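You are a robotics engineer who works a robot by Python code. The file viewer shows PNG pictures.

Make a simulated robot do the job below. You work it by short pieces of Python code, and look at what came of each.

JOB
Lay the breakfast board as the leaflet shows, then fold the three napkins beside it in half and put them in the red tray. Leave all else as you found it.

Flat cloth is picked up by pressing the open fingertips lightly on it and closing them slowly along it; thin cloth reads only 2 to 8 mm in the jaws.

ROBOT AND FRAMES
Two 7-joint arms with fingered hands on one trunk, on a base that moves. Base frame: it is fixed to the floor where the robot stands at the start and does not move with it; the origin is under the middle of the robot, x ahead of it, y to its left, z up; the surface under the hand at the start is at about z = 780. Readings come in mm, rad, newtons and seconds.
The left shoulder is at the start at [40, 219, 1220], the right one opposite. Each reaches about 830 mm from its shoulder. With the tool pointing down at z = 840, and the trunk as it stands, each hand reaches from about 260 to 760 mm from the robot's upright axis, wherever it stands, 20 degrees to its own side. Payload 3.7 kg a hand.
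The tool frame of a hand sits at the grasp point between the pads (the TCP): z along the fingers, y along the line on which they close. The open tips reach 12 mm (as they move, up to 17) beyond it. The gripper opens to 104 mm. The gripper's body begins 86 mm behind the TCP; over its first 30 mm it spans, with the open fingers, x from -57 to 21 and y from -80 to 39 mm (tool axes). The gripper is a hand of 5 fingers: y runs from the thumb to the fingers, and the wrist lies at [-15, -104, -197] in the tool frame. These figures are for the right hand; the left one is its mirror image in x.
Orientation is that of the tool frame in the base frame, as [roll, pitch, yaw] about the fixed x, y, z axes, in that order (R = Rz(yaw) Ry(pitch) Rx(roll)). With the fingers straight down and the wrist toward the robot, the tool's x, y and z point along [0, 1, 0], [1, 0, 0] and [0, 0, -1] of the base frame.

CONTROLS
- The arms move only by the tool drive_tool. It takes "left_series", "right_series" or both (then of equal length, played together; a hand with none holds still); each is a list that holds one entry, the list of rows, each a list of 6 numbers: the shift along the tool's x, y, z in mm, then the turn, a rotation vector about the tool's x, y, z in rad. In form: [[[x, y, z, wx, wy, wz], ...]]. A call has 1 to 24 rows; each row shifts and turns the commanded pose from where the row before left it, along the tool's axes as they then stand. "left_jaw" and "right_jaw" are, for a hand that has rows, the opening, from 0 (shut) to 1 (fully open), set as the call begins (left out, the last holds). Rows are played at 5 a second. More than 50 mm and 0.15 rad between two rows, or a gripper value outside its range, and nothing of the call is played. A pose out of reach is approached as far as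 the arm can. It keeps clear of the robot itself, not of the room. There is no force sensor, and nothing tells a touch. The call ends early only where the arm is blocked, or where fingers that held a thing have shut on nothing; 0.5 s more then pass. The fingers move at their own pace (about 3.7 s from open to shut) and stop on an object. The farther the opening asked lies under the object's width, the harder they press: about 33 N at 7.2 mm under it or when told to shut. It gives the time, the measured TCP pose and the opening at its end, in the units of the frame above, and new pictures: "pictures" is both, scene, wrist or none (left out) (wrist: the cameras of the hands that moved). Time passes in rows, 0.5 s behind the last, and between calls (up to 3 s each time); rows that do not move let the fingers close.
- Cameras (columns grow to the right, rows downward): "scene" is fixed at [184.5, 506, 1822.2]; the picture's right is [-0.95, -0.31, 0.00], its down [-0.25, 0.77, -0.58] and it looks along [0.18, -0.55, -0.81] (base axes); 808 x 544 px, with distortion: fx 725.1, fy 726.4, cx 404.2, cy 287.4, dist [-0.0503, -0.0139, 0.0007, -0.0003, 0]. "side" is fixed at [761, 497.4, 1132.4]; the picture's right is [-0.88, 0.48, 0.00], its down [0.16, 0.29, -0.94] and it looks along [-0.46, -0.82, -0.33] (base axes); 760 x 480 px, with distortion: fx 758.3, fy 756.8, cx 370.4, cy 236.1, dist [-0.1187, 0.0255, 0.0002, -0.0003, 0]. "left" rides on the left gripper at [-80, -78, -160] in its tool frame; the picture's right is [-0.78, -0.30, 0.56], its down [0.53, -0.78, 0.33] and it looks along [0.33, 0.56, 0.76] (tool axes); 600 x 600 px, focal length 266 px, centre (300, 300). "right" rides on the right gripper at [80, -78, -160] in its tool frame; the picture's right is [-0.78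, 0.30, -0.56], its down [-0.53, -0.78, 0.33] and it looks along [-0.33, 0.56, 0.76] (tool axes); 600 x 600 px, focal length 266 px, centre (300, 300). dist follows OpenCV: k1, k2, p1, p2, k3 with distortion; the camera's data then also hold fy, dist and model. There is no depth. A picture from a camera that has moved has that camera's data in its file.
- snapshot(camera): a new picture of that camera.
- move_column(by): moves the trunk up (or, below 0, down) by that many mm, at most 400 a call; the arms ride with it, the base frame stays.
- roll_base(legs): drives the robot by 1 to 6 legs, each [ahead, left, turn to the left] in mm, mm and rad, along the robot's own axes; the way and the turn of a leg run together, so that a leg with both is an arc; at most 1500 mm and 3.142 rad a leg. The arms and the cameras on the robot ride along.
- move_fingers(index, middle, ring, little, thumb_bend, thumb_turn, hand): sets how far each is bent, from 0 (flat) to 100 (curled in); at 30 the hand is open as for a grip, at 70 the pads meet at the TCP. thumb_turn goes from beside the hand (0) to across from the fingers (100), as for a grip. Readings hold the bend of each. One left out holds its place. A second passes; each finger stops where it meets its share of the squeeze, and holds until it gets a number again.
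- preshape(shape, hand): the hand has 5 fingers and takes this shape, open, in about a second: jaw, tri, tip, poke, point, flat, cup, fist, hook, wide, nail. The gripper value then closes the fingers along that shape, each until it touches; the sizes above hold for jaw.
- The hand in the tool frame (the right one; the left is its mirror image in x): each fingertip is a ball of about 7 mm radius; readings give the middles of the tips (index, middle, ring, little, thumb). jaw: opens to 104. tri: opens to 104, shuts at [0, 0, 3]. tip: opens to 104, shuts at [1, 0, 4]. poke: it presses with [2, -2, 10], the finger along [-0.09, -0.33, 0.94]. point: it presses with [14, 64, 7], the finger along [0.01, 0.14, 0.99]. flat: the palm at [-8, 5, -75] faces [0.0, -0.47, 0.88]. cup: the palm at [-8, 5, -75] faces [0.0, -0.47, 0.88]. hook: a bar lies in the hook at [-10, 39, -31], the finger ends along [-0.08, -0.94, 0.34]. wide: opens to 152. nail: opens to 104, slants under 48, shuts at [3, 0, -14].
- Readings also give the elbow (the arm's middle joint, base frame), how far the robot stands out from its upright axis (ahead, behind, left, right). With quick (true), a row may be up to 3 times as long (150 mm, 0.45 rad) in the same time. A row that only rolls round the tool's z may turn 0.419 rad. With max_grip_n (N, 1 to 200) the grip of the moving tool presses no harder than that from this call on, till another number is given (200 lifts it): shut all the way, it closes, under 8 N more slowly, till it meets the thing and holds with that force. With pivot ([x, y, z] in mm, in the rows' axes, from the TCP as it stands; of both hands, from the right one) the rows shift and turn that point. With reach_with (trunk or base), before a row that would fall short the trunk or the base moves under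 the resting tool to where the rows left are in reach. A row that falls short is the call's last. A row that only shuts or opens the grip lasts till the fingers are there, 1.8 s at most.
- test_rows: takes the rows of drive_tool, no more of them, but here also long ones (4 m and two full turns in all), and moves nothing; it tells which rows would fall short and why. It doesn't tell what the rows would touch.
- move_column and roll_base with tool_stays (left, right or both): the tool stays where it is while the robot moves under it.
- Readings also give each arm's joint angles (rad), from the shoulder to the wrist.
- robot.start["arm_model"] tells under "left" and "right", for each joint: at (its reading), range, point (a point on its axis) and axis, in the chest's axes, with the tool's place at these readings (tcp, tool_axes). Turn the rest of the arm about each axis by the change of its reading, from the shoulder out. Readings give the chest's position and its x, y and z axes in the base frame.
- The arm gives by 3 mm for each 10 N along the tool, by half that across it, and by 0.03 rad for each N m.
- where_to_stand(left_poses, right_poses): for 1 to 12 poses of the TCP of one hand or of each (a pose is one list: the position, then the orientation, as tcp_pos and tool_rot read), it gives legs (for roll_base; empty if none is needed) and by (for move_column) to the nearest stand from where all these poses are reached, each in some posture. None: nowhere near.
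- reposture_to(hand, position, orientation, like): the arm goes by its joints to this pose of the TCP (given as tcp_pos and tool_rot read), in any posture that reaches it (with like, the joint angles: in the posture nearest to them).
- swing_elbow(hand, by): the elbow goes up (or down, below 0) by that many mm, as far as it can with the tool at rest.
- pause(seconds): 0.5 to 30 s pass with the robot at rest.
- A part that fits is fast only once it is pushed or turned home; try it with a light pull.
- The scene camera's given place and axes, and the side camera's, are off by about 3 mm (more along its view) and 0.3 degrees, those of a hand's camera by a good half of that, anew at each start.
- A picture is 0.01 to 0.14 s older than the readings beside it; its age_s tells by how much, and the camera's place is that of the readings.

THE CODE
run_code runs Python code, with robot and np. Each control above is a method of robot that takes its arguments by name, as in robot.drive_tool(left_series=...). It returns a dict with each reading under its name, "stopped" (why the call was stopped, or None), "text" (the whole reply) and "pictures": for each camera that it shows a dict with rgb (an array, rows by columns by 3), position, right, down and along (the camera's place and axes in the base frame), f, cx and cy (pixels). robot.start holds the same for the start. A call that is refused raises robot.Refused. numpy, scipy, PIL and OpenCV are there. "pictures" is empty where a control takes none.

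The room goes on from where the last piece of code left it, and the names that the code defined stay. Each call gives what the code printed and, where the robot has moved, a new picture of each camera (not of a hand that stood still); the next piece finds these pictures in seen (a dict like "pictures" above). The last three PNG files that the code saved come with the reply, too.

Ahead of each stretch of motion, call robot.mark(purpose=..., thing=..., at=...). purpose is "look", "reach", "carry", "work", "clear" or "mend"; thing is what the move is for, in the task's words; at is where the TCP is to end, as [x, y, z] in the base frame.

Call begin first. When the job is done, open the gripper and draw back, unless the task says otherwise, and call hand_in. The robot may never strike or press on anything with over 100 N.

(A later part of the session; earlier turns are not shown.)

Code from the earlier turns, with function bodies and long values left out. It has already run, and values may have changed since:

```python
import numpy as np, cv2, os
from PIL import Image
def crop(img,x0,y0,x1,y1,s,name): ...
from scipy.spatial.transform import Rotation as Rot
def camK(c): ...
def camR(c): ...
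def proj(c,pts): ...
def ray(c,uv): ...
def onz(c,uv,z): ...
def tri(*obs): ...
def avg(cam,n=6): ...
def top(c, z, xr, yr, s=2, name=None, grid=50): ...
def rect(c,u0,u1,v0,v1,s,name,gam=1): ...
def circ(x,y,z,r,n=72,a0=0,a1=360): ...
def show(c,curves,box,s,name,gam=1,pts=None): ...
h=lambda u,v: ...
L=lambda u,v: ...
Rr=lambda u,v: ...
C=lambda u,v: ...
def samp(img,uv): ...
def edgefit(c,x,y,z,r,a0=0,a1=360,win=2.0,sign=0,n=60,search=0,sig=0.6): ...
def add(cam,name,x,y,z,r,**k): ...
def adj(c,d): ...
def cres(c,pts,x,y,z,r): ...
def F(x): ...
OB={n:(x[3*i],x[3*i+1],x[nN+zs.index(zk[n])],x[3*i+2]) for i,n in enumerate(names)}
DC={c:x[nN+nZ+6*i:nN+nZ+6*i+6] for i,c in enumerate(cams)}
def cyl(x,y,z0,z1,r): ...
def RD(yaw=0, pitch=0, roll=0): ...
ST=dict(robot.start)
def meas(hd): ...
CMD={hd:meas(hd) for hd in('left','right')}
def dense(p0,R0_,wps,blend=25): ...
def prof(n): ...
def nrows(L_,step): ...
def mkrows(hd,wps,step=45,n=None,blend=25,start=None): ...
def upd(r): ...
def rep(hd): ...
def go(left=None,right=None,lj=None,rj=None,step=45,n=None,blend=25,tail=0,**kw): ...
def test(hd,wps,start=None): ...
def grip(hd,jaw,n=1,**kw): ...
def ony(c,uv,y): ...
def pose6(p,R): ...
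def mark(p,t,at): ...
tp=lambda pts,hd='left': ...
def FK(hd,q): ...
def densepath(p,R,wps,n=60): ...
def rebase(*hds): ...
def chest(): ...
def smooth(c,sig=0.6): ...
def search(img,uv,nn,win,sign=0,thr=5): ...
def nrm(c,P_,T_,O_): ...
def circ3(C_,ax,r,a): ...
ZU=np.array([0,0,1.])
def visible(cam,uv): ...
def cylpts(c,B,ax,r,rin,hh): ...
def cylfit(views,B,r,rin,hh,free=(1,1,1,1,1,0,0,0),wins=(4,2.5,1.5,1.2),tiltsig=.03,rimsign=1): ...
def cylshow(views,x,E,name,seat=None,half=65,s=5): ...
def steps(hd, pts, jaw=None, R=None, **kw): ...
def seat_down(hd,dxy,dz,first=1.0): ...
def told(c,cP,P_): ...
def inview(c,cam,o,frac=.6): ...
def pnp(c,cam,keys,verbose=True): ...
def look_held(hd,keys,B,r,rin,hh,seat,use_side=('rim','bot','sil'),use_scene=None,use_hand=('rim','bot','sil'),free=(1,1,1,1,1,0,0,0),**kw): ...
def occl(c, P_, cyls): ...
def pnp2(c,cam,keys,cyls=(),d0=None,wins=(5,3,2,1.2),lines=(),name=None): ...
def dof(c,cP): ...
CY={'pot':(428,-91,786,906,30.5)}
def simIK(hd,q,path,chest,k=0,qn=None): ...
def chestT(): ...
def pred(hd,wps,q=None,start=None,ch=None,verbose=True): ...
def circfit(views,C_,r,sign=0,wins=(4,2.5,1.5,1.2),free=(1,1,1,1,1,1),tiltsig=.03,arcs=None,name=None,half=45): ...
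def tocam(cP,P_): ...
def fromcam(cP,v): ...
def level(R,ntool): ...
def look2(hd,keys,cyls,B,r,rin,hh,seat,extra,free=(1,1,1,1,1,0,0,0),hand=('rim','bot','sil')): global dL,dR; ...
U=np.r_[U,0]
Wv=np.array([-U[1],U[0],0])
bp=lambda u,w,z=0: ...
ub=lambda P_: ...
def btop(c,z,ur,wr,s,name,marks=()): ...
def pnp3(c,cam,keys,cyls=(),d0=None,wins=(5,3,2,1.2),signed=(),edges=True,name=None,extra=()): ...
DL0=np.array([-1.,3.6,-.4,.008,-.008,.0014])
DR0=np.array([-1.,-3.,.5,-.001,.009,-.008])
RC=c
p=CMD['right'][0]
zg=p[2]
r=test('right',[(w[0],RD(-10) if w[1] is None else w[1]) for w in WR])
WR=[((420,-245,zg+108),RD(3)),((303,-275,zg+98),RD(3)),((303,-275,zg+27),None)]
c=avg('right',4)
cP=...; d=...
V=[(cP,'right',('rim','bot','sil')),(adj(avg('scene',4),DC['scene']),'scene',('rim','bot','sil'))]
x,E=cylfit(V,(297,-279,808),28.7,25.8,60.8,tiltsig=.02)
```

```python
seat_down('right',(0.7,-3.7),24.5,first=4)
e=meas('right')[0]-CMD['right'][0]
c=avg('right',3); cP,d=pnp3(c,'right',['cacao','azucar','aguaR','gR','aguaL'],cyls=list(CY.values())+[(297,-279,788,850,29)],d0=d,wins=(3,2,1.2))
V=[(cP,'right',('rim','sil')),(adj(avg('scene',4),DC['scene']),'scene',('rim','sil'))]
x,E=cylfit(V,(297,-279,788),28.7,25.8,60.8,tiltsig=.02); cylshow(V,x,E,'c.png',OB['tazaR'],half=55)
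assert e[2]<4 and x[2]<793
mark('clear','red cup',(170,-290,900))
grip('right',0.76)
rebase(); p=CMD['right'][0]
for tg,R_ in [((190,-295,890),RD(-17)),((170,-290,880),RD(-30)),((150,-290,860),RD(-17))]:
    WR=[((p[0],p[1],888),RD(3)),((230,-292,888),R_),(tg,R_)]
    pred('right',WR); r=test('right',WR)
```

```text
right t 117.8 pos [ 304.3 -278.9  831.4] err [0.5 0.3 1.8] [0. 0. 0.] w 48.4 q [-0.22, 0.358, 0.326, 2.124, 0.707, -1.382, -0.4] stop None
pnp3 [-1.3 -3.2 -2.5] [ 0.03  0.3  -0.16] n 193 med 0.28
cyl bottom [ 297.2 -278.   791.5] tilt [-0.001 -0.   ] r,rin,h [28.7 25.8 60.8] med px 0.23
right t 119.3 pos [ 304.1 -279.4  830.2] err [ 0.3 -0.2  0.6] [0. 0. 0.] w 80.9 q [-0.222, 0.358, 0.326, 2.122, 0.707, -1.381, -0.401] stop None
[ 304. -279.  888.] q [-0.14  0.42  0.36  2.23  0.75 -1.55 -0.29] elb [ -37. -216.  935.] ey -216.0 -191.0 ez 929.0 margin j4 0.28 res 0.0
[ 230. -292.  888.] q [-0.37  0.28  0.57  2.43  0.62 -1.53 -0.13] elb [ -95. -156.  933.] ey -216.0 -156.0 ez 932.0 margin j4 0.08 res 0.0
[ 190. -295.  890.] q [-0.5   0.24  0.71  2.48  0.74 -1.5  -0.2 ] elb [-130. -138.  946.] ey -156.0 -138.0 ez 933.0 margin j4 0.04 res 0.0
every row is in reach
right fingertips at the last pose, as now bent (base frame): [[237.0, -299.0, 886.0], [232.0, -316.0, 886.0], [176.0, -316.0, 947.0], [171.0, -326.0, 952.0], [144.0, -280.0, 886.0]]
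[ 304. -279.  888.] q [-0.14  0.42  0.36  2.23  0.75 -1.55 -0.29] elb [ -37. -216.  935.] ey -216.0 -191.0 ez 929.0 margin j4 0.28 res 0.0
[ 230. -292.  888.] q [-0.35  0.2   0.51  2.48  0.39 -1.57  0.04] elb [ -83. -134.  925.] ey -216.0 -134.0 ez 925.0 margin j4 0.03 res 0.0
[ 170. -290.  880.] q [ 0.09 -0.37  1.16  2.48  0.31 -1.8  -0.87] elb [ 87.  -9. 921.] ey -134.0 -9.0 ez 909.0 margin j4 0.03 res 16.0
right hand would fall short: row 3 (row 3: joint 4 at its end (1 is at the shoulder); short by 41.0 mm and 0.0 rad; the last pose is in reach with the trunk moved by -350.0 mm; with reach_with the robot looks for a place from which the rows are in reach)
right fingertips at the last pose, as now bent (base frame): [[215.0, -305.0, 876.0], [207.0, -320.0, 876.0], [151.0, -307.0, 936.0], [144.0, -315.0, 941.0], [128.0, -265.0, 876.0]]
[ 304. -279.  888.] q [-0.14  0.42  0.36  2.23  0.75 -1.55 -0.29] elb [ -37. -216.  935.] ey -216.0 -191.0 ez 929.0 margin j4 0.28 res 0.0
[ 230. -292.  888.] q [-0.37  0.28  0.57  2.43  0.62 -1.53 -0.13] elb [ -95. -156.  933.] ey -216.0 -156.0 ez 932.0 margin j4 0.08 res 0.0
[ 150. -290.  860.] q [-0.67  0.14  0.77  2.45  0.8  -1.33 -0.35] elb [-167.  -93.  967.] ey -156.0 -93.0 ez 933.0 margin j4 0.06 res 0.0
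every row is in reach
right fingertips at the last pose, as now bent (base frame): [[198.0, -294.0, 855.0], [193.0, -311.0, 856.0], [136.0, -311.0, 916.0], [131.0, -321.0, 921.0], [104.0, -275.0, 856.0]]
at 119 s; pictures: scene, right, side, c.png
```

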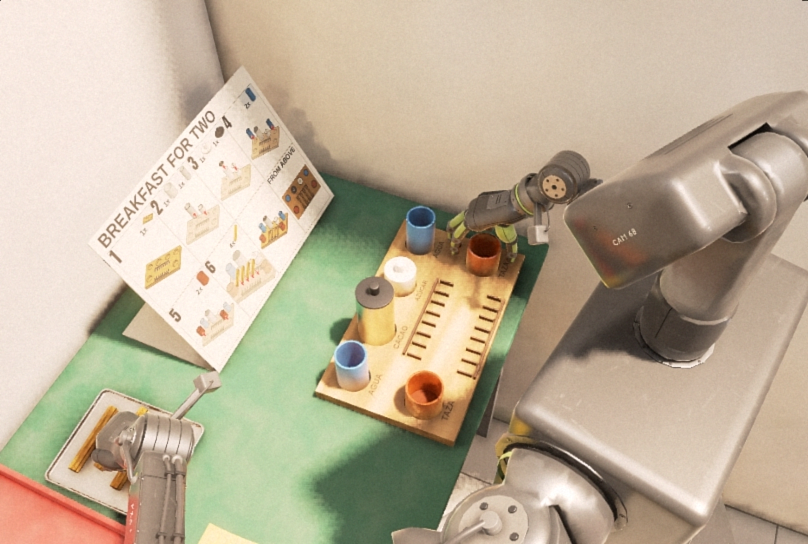

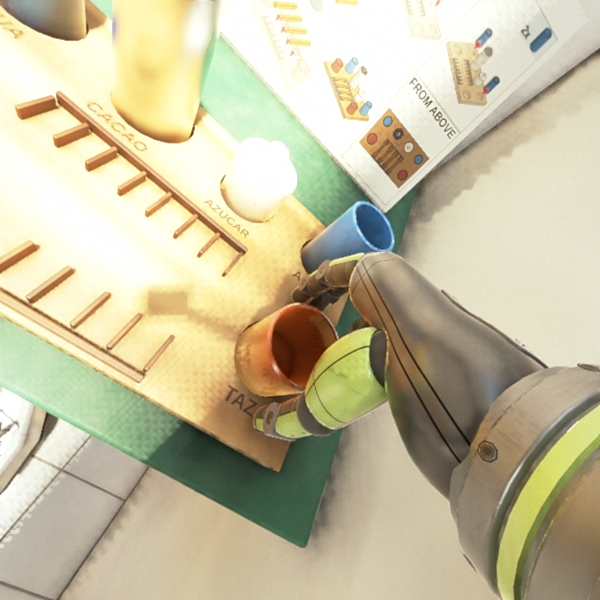

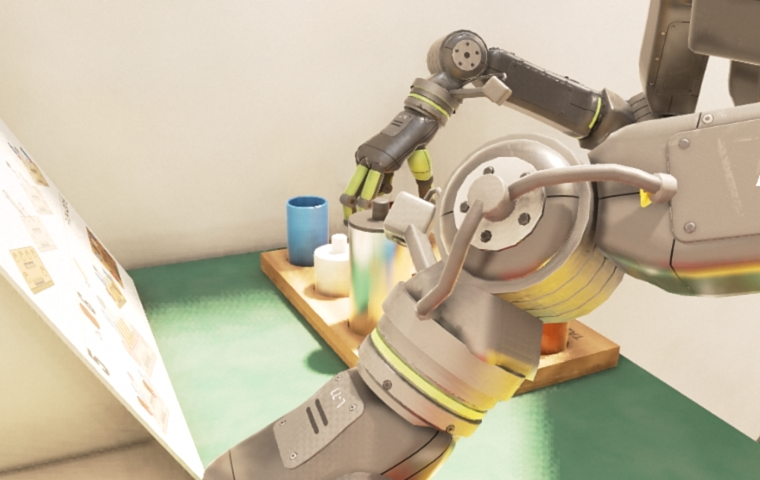

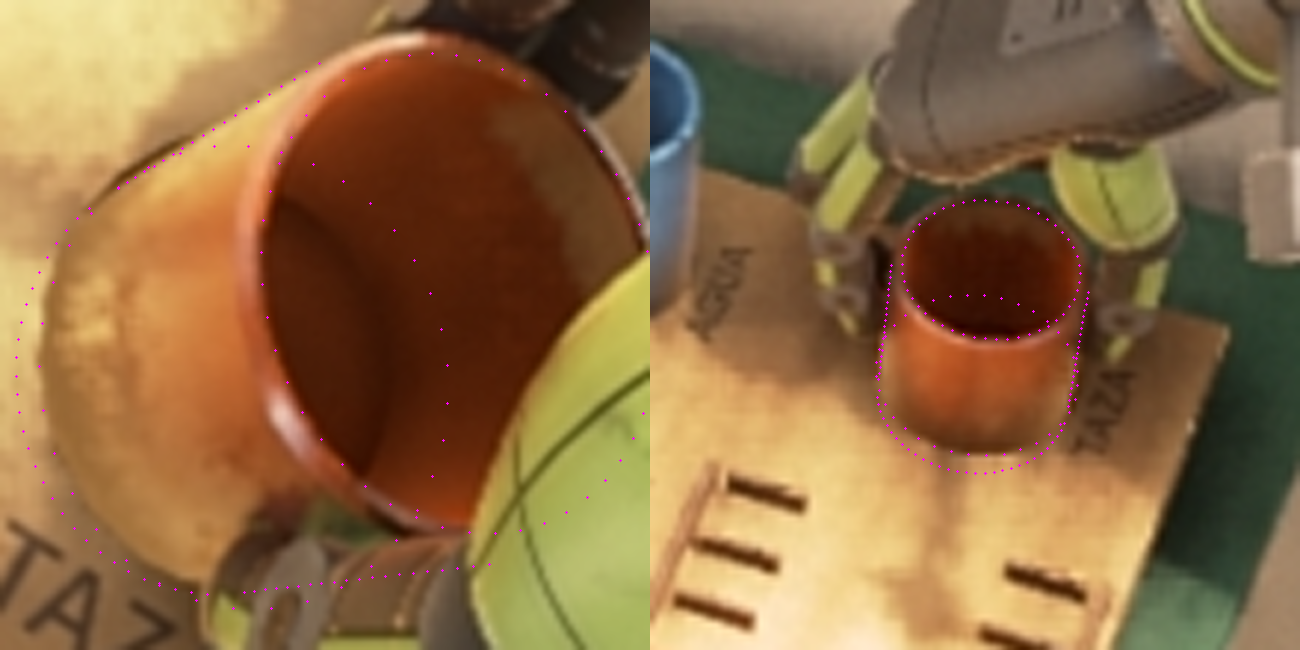

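```python
go(right=[((p[0],p[1],888),RD(3)),((240,-290,888),RD(-5)),((185,-290,885),RD(-10))],step=40); print(ST['right_elbow'])
c=avg('left',4); n=adj(avg('scene',4),DC['scene'])
top(c,792,(610,840),(120,340),4.5,'a.png',grid=20)
crop(c['rgb'],270,200,460,400,5,'b.png')
crop(RC['rgb'],20,60,280,240,4,'c.png')
print(ST['left_fingertips'],meas('left')[0])
```

```text
right t 121.3 pos [ 184.8 -288.7  885.1] err [-0.2  1.3  0.1] [-0.006 -0.005 -0.   ] w 80.9 q [-0.539, 0.248, 0.731, 2.461, 0.834, -1.471, -0.328] stop None
[-139.9, -136.9, 952.1]
[[-9.6, 20.9, 4.1], [9.0, 21.3, 4.5], [24.9, -7.0, -54.9], [36.4, -7.4, -62.1], [-0.5, -22.6, 2.9]] [660.1 230.  833.1]
at 121 s; pictures: scene, right, side, a.png, b.png, c.png
```

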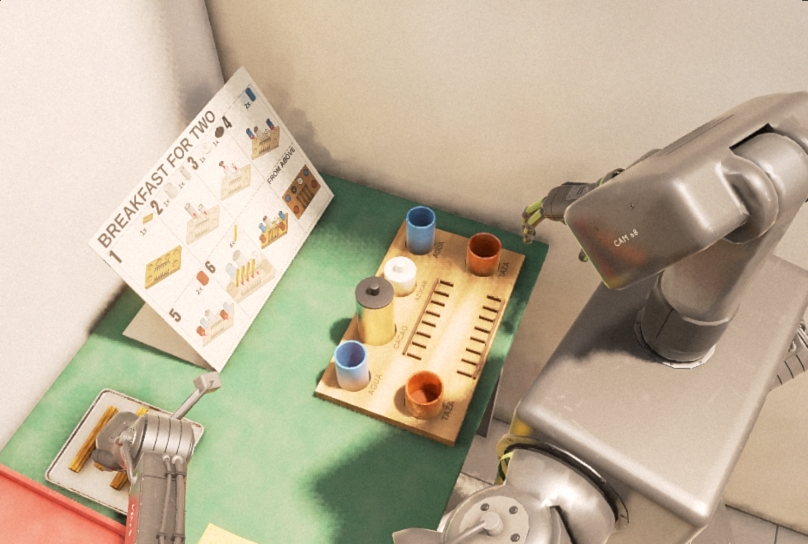

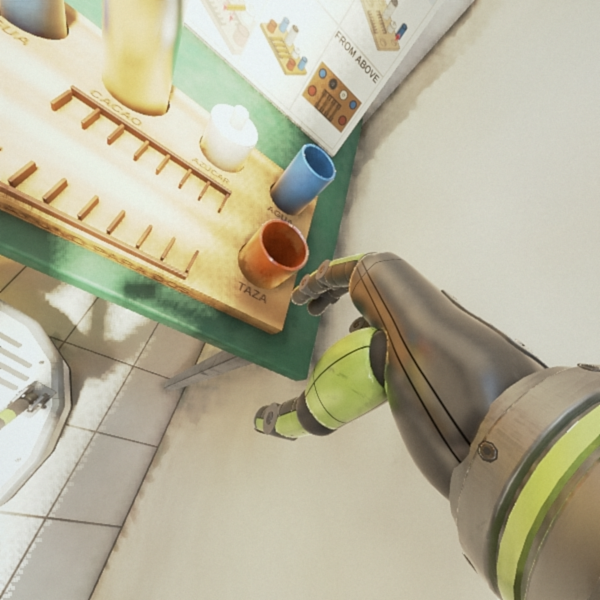

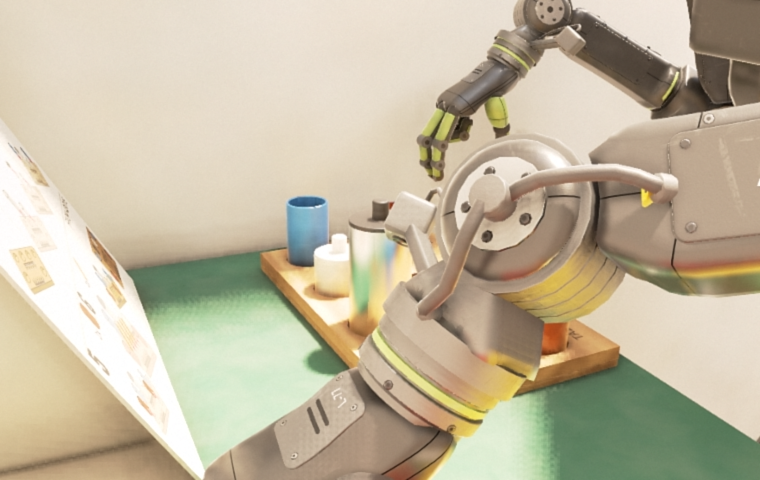

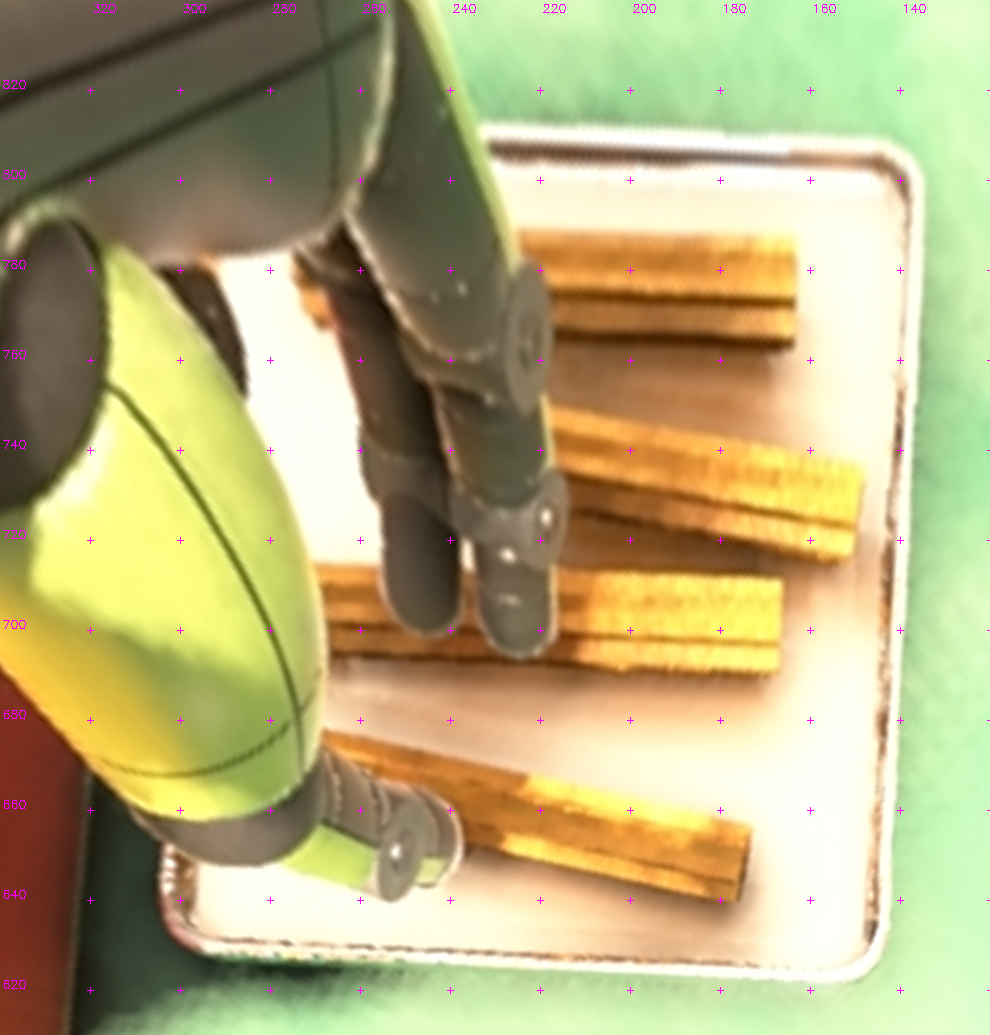

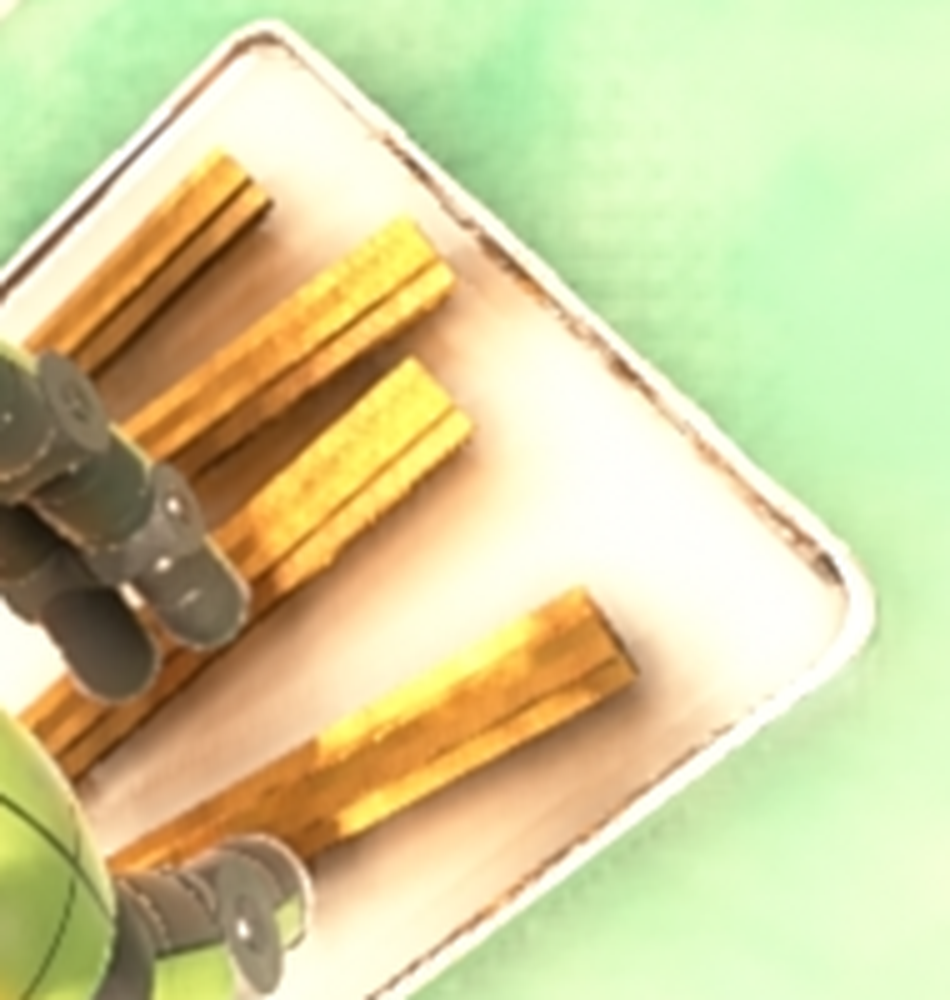

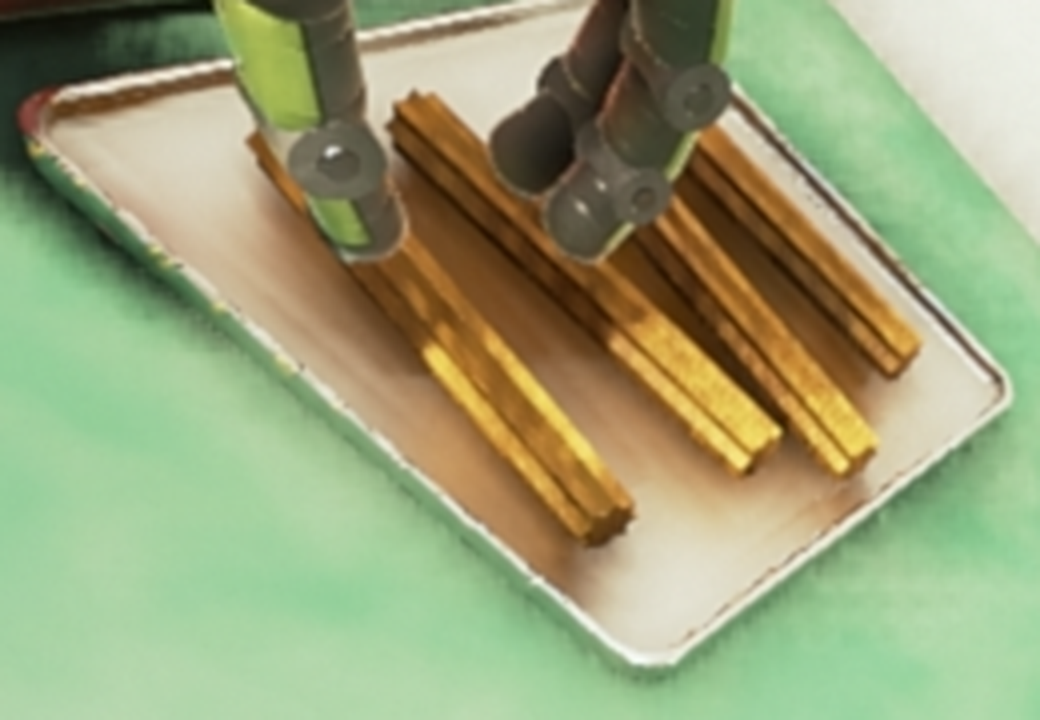

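```python
CH=[(660.9,228.5,-12.6),(703.2,221.5,-2.3),(736,204,-10.4),(777.7,218.5,-2.6)]
x_,y_,yw=CH[0]
mark('reach','churro',(x_,y_,796.5))
rebase()
go(left=[((x_+.5,y_,815),RD(yw)),((x_+.5,y_,796.5),RD(yw))],step=14)
grip('left',0.0,max_grip_n=4); print(ST['left_fingertips'])
c=avg('left',3); crop(c['rgb'],250,250,430,430,5,'a.png')
```

```text
left t 122.5 pos [662.  227.5 799.7] err [ 0.6 -1.   3.2] [-0.001 -0.005  0.005] w 27.2 q [1.028, 0.853, -1.508, 1.517, 0.592, -0.829, 1.143] stop None
left t 123.8 pos [661.  227.6 798.2] err [-0.4 -0.9  1.7] [0.    0.001 0.005] w 14.2 q [1.028, 0.852, -1.51, 1.515, 0.595, -0.829, 1.141] stop None
[[-8.9, 12.5, 4.1], [7.9, 14.1, 3.0], [25.7, -6.6, -59.9], [36.0, -7.9, -65.2], [-0.1, -14.8, 3.0]]
at 124 s; pictures: scene, left, side, a.png
```

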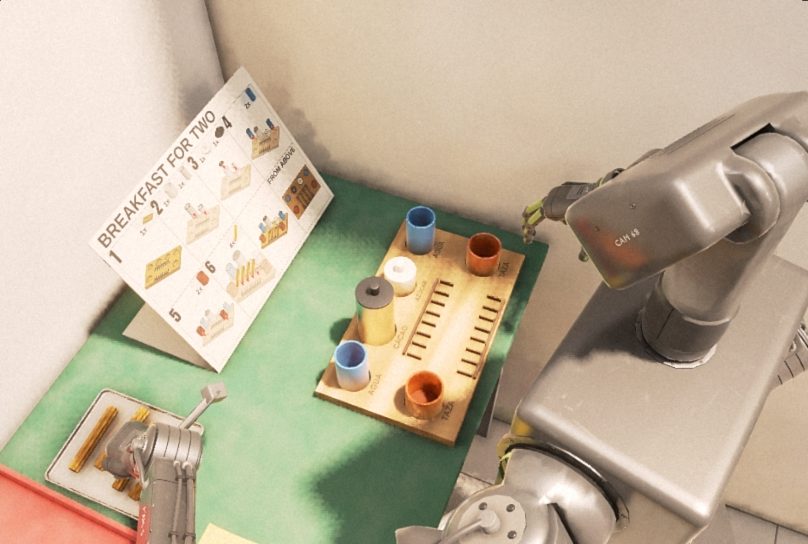

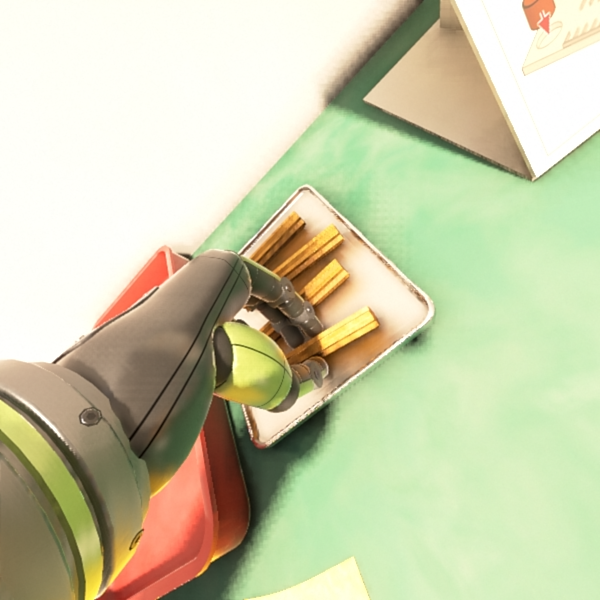

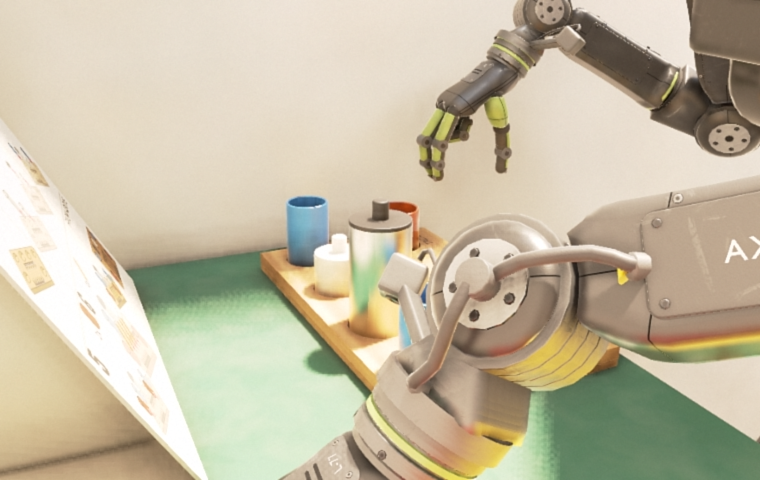

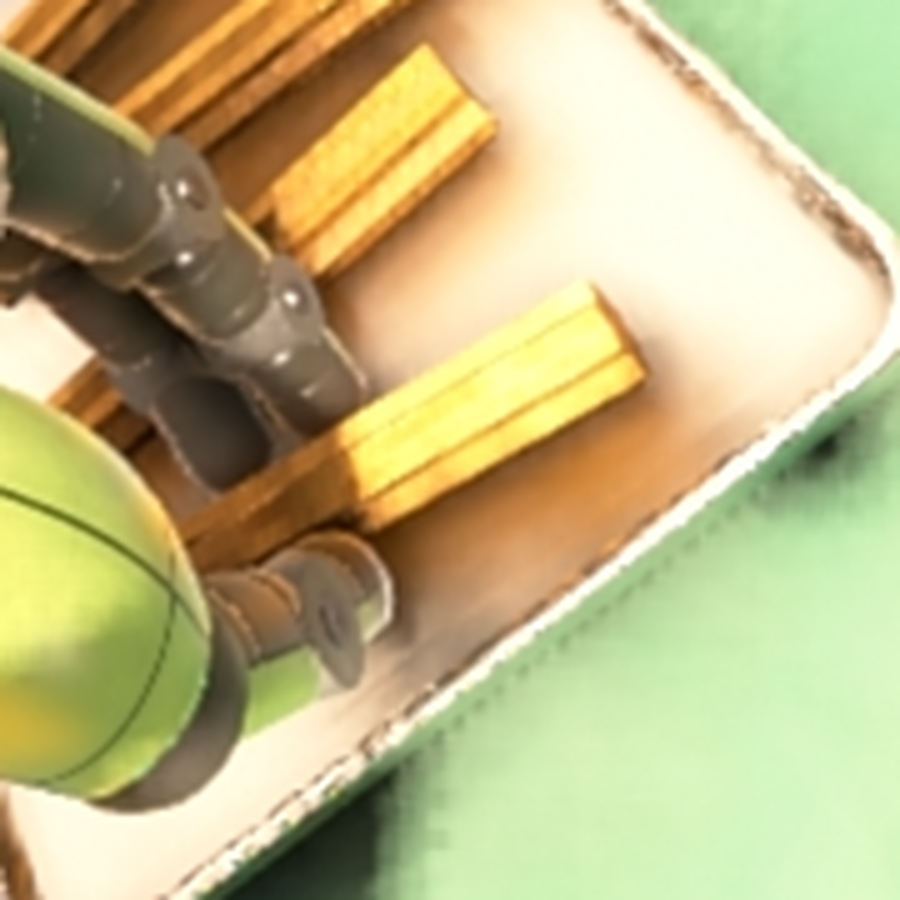

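```python
SL=[-66.5,-22.2,22.2,66.5]; YB=-93.57
def carry_churro(i,off=(0.5,-5.2),zh=829,pitch=0):
    t=bp(SL[i],-118); t=np.array([t[0]+off[0],t[1]+off[1],zh])
    mark('carry','churro',(t[0],t[1],813))
    rebase('left'); p=CMD['left'][0]
    Rp=RD(YB,pitch)
    W=[((p[0],p[1],850),None),((480,140,905),RD(-55)),((330,10,905),RD(-88)),((t[0],t[1],895),Rp),(t,Rp)]
    pred('left',W)
    return go(left=W,step=40)
carry_churro(0)
c=avg('left',4); rr=avg('right',4); s=adj(avg('side',4),DC['side'])
OB['cL']=(315.1,11.6,848.6,25.8); OB['cR']=(297.1,-278.8,848.6,25.8); CY['cL']=(315.1,11.6,786,849,29.5); CY['cR']=(297.1,-278.8,786,849,29.5)
cP,d=pnp3(c,'left',['tazaR','tazaL','cacao','azucar','aguaR','gR','cR','cL'],cyls=list(CY.values()),d0=DL0,name='b.png',wins=(5,3,2,1.2))
btop(cP,24,(-130,60),(-200,-30),5,'a.png')
print(ST['left_fingertips'])
```

```text
[661. 228. 850.] q [ 1.11  0.9  -1.49  1.62  0.68 -0.93  1.09] elb [ 404.  498. 1129.] ey 485.0 498.0 ez 1106.0 margin j4 0.90 res 0.0
[480. 140. 905.] q [ 1.2   1.   -1.58  2.18  0.81 -0.89  0.72] elb [ 394.  521. 1152.] ey 498.0 524.0 ez 1129.0 margin j4 0.34 res 0.0
[330.  10. 905.] q [ 1.21  0.54 -1.67  2.22  0.82 -0.97  0.57] elb [ 447.  388. 1120.] ey 388.0 521.0 ez 1120.0 margin j4 0.27 res 0.0
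[311. -73. 895.] q [ 1.22  0.26 -1.67  1.97  0.88 -0.95  0.51] elb [ 448.  300. 1111.] ey 300.0 388.0 ez 1111.0 margin j4 0.30 res 0.0
[311. -73. 829.] q [ 1.1   0.25 -1.75  1.85  0.76 -0.84  0.47] elb [ 433.  302. 1075.] ey 300.0 302.0 ez 1075.0 margin j4 0.54 res 0.0
left t 128.8 pos [311.5 -70.8 826.9] err [ 0.1  1.8 -2.1] [ 0.006 -0.    -0.003] w 13.4 q [1.098, 0.255, -1.752, 1.866, 0.757, -0.845, 0.476] stop None
pnp3 [ 0.2  2.6 -1.8] [ 0.47 -0.41  0.06] n 326 med 0.34
[[-8.9, 12.5, 4.1], [9.2, 14.6, 3.4], [24.9, -6.1, -62.4], [36.2, -6.0, -68.0], [0.2, -15.4, 3.5]]
at 129 s; pictures: scene, left, side, b.png, a.png
```

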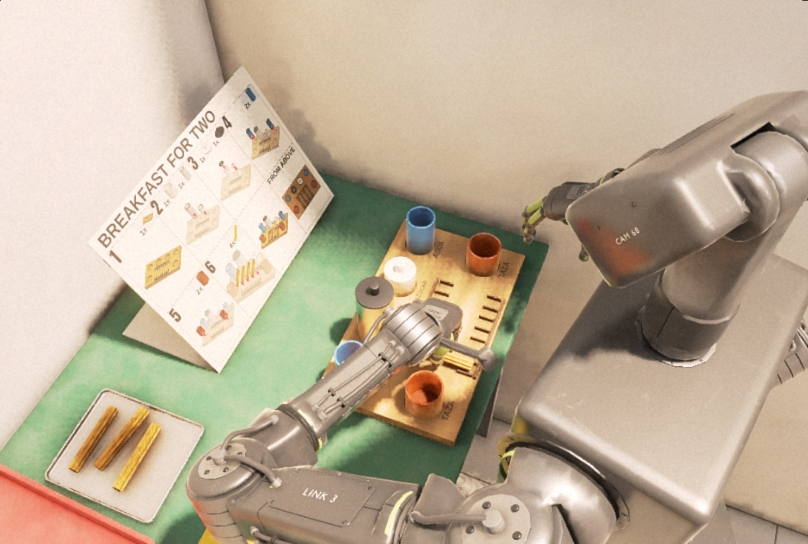

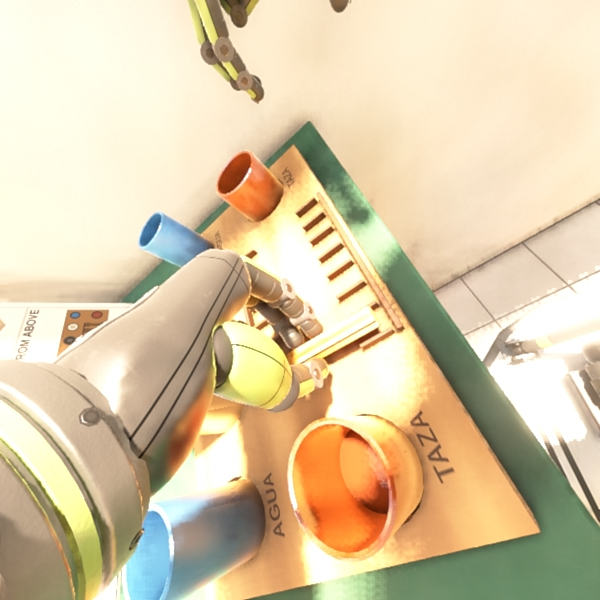

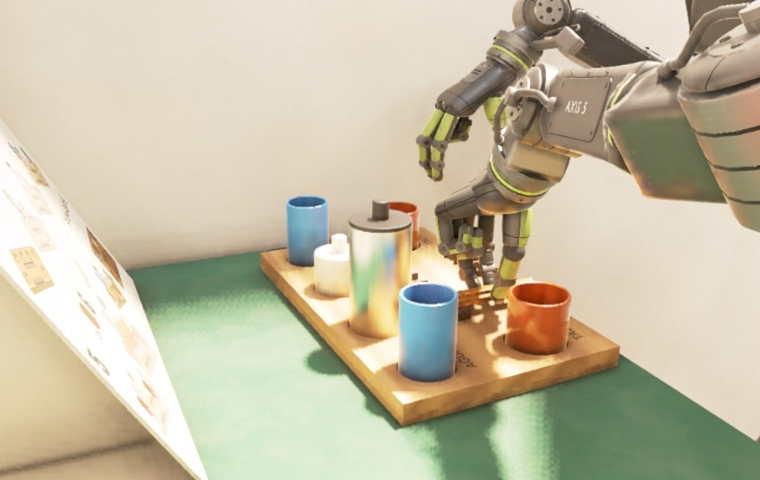

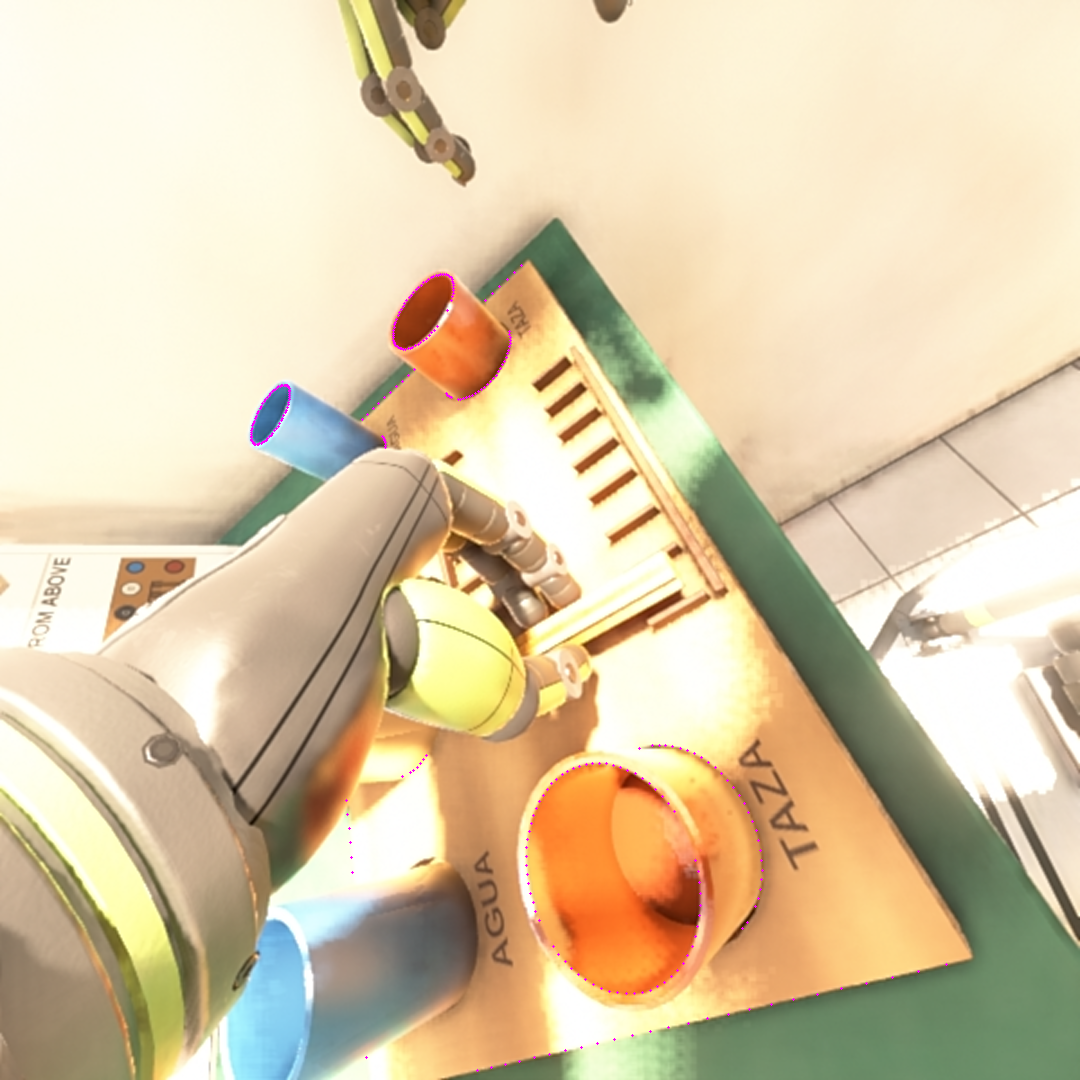

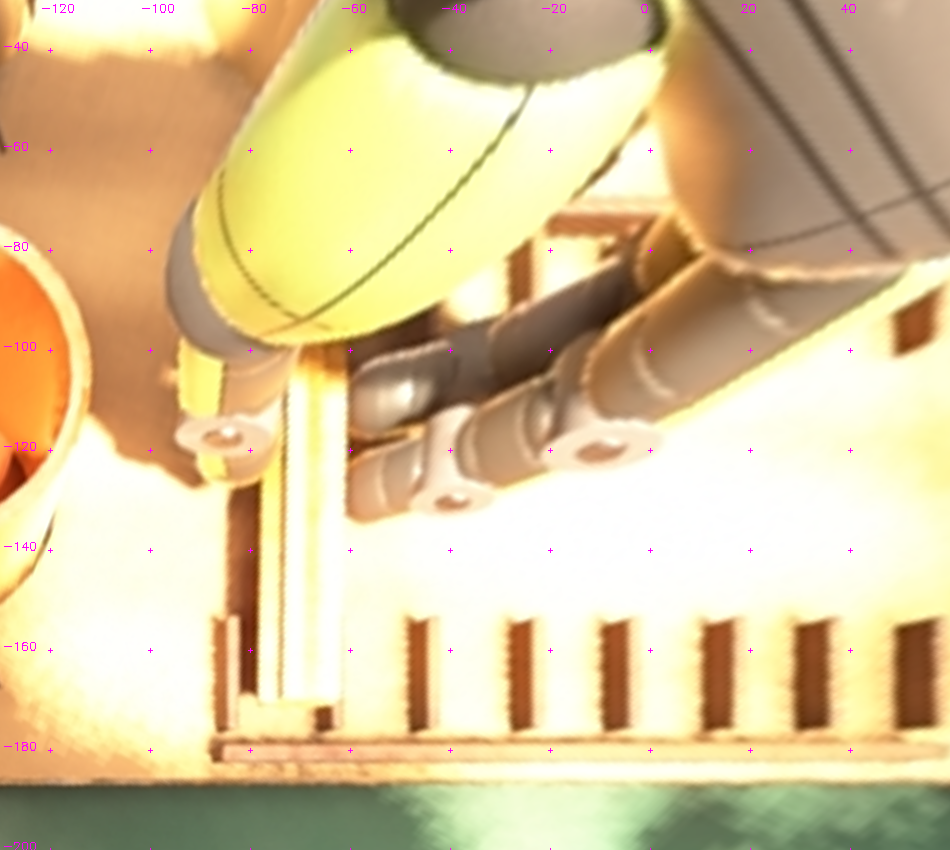

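```python
rP,dR=pnp3(rr,'right',['tazaR','cacao','azucar','aguaR','gR','cR','aguaL'],cyls=list(CY.values()),d0=DR0,wins=(6,4,3,2,1.2))
n=adj(avg('scene',4),DC['scene'])
def rod(u,w,z,ang=0,sl=0,r=8.5,Lh=55):
    ax=Wv*np.cos(np.radians(ang))+U*np.sin(np.radians(ang))+ZU*np.radians(sl); ax/=np.linalg.norm(ax); return bp(u,w,z),ax,r,Lh
def rodcurves(c,C_,ax,r,Lh):
    v=c['position']-C_; v-=ax*(v@ax); v/=np.linalg.norm(v); s_=np.cross(ax,v); t=np.linspace(-Lh,Lh,28)[:,None]; a=np.linspace(0,2*np.pi,16,endpoint=False)[:,None]
    return [C_+t*ax+k*r*s_ for k in(-1,1)]+[C_+k*Lh*ax+r*(np.cos(a)*v+np.sin(a)*s_) for k in(-1,1)]
def rodshow(cs,rd,name,half=(70,70,40),gam=2):
    ims=[]
    for c,hf in zip(cs,half):
        m=proj(c,rd[0]-rd[1]*15)[0]; H,W=c['rgb'].shape[:2]; u0=int(np.clip(m[0]-hf,0,W-2*hf)); v0=int(np.clip(m[1]-hf,0,H-2*hf))
        ims.append(cv2.resize(show(c,rodcurves(c,*rd),(u0,v0,u0+2*hf,v0+2*hf),640/(2*hf),None,gam=gam),(640,640)))
    Image.fromarray(np.hstack(ims)).save(name)
p,R=meas('left'); tc=cP['position']+((p+R@[0,-1,3.6]-c['position'])@camR(c).T)@camR(cP); print('tips middle',ub(tc))
rodshow([cP,rP,n],rod(-68.4,-116,21,.7),'a.png',half=(60,75,40))
```

```text
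pnp3 [-2.9 -0.9 -1.3] [-0.18  0.12 -0.35] n 369 med 0.3
tips middle [ -68.3 -116.    20.8]
at 129 s; pictures: a.png
```

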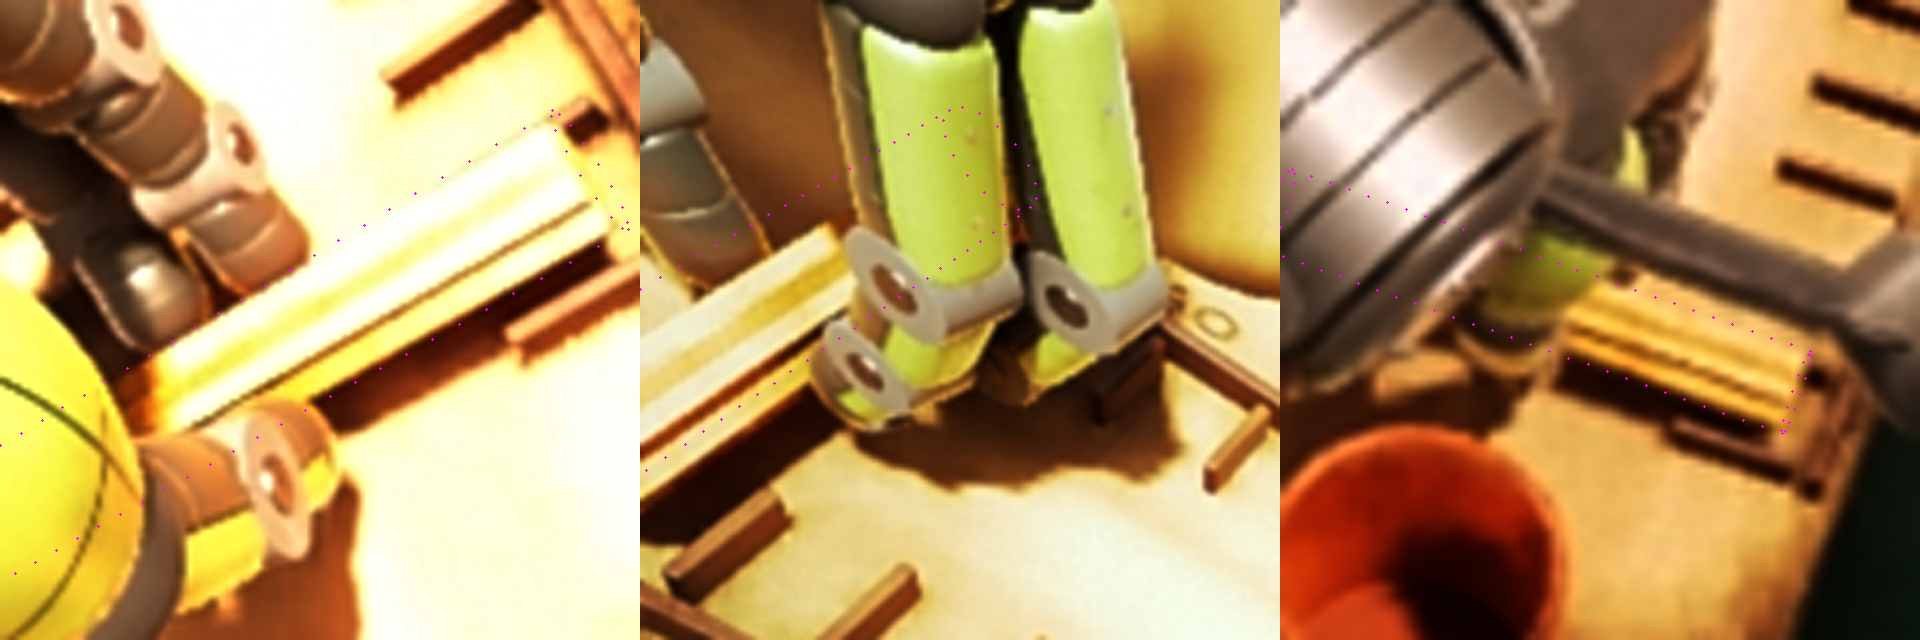

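```python
def bside(c,u,z,wr,s,name=None,zr=(-10,40)):
    pass
a=btop(cP,18.5,(-100,-20),(-190,-90),7,None); b=btop(rP,18.5,(-100,-20),(-190,-90),7,None); e=btop(n,18.5,(-100,-20),(-190,-90),7,None)
Image.fromarray((255*(np.hstack([a,b,e])/255.)**2).astype(np.uint8)).save('a.png')
print(ub(cP['position']),ub(rP['position']),ub(n['position']))
btop(rP,9,(-100,100),(-190,-40),6,'b.png');
```

```text
[-142.2 -197.   185. ] [  75.8 -301.8  241.6] [-630.5 -279.7 1019.7]
at 129 s; pictures: a.png, b.png
```

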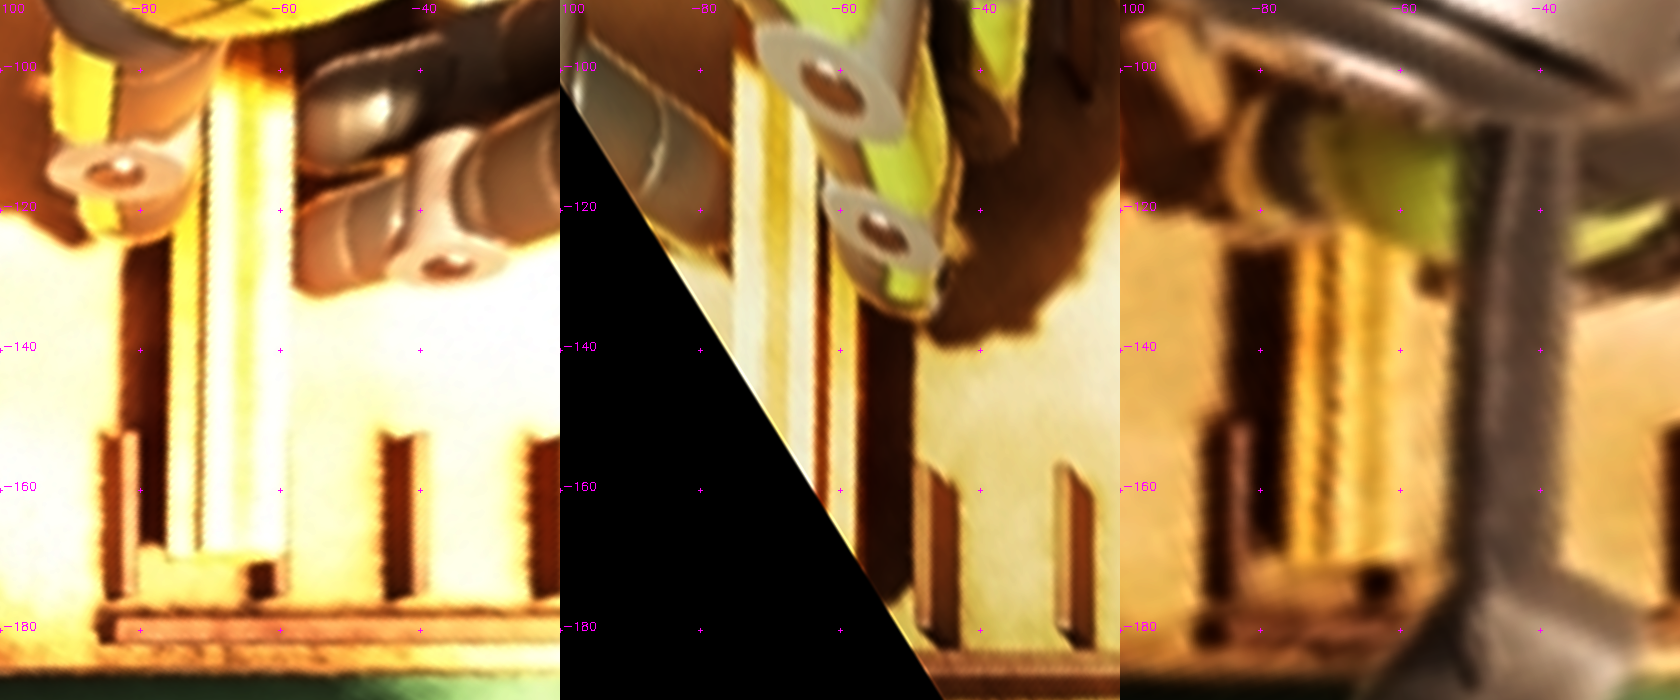

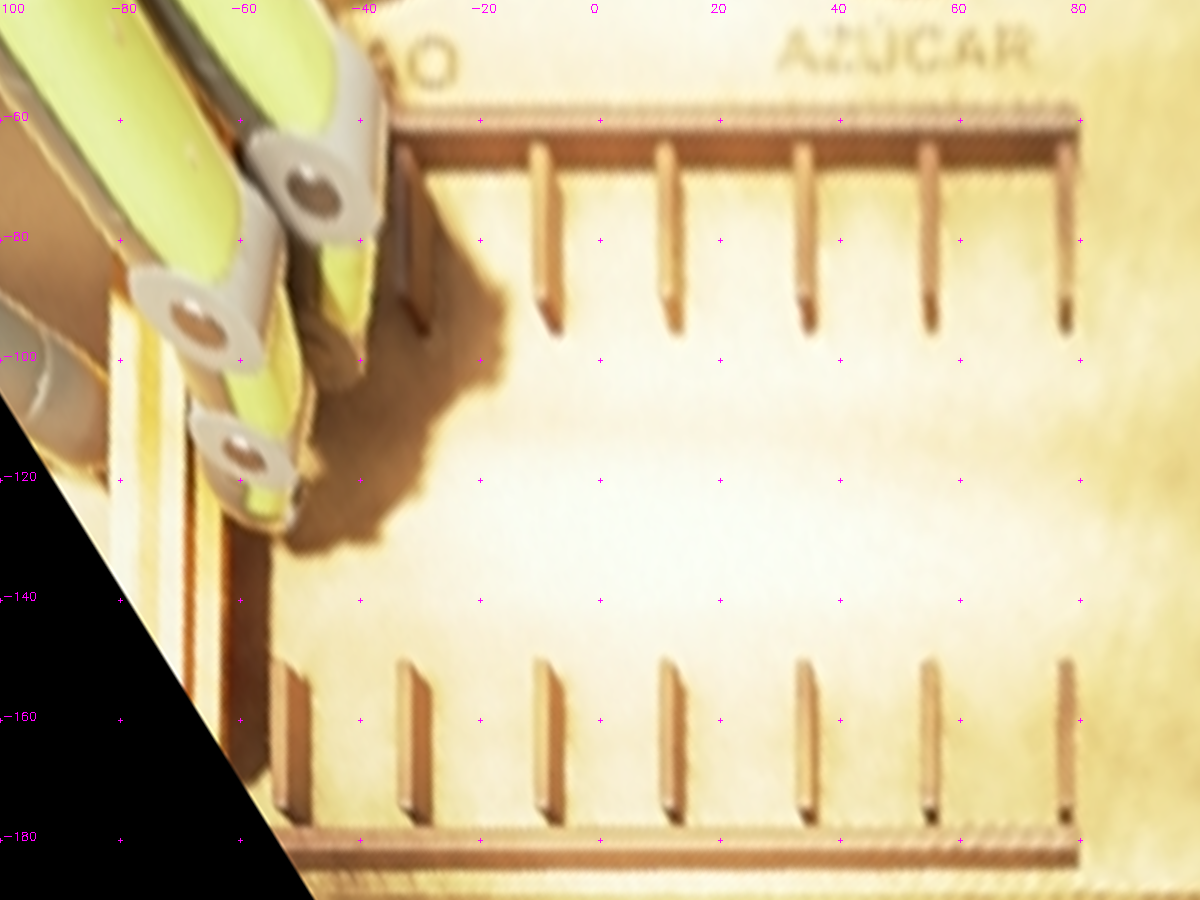

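```python
def lay(du,dw,dz,dang=0,jaw=0.26):
    rebase('left'); p,R=CMD['left']; d=du*U+dw*Wv; R2=Rot.from_euler('z',-dang,degrees=True).as_matrix()@R
    zs=[.5,1.]+list(np.linspace(1,dz,int(np.ceil((dz-1)/4.5))+1)[1:])
    steps('left',[(p+d-[0,0,z],R2) for z in zs])
lay(1.0,-3.2,11.5)
c=avg('left',3); rr=avg('right',3)
rP,dR=pnp3(rr,'right',['tazaR','cacao','azucar','aguaR','gR','cR','aguaL'],cyls=list(CY.values()),d0=dR,wins=(3,2,1.2))
cP,d=pnp3(c,'left',['tazaR','tazaL','cacao','azucar','aguaR','gR','cR','cL'],cyls=list(CY.values()),d0=d,wins=(4,3,2,1.2))
a=btop(cP,7.5,(-100,-20),(-190,-90),7,None); b=btop(rP,7.5,(-100,-20),(-190,-90),7,None)
Image.fromarray((255*(np.hstack([a,b])/255.)**2).astype(np.uint8)).save('a.png')
```

```text
left t 130.0 pos [307.9 -72.6 817.3] err [-0.3 -1.   1.9] [-0.004 -0.002 -0.   ] w 13.0 q [1.073, 0.246, -1.759, 1.847, 0.733, -0.833, 0.478] stop None
pnp3 [-3.  -1.  -1.6] [-0.21  0.08 -0.29] n 364 med 0.28
pnp3 [ 0.3  2.9 -1.8] [ 0.43 -0.41 -0.02] n 311 med 0.39
at 130 s; pictures: scene, left, side, a.png
```

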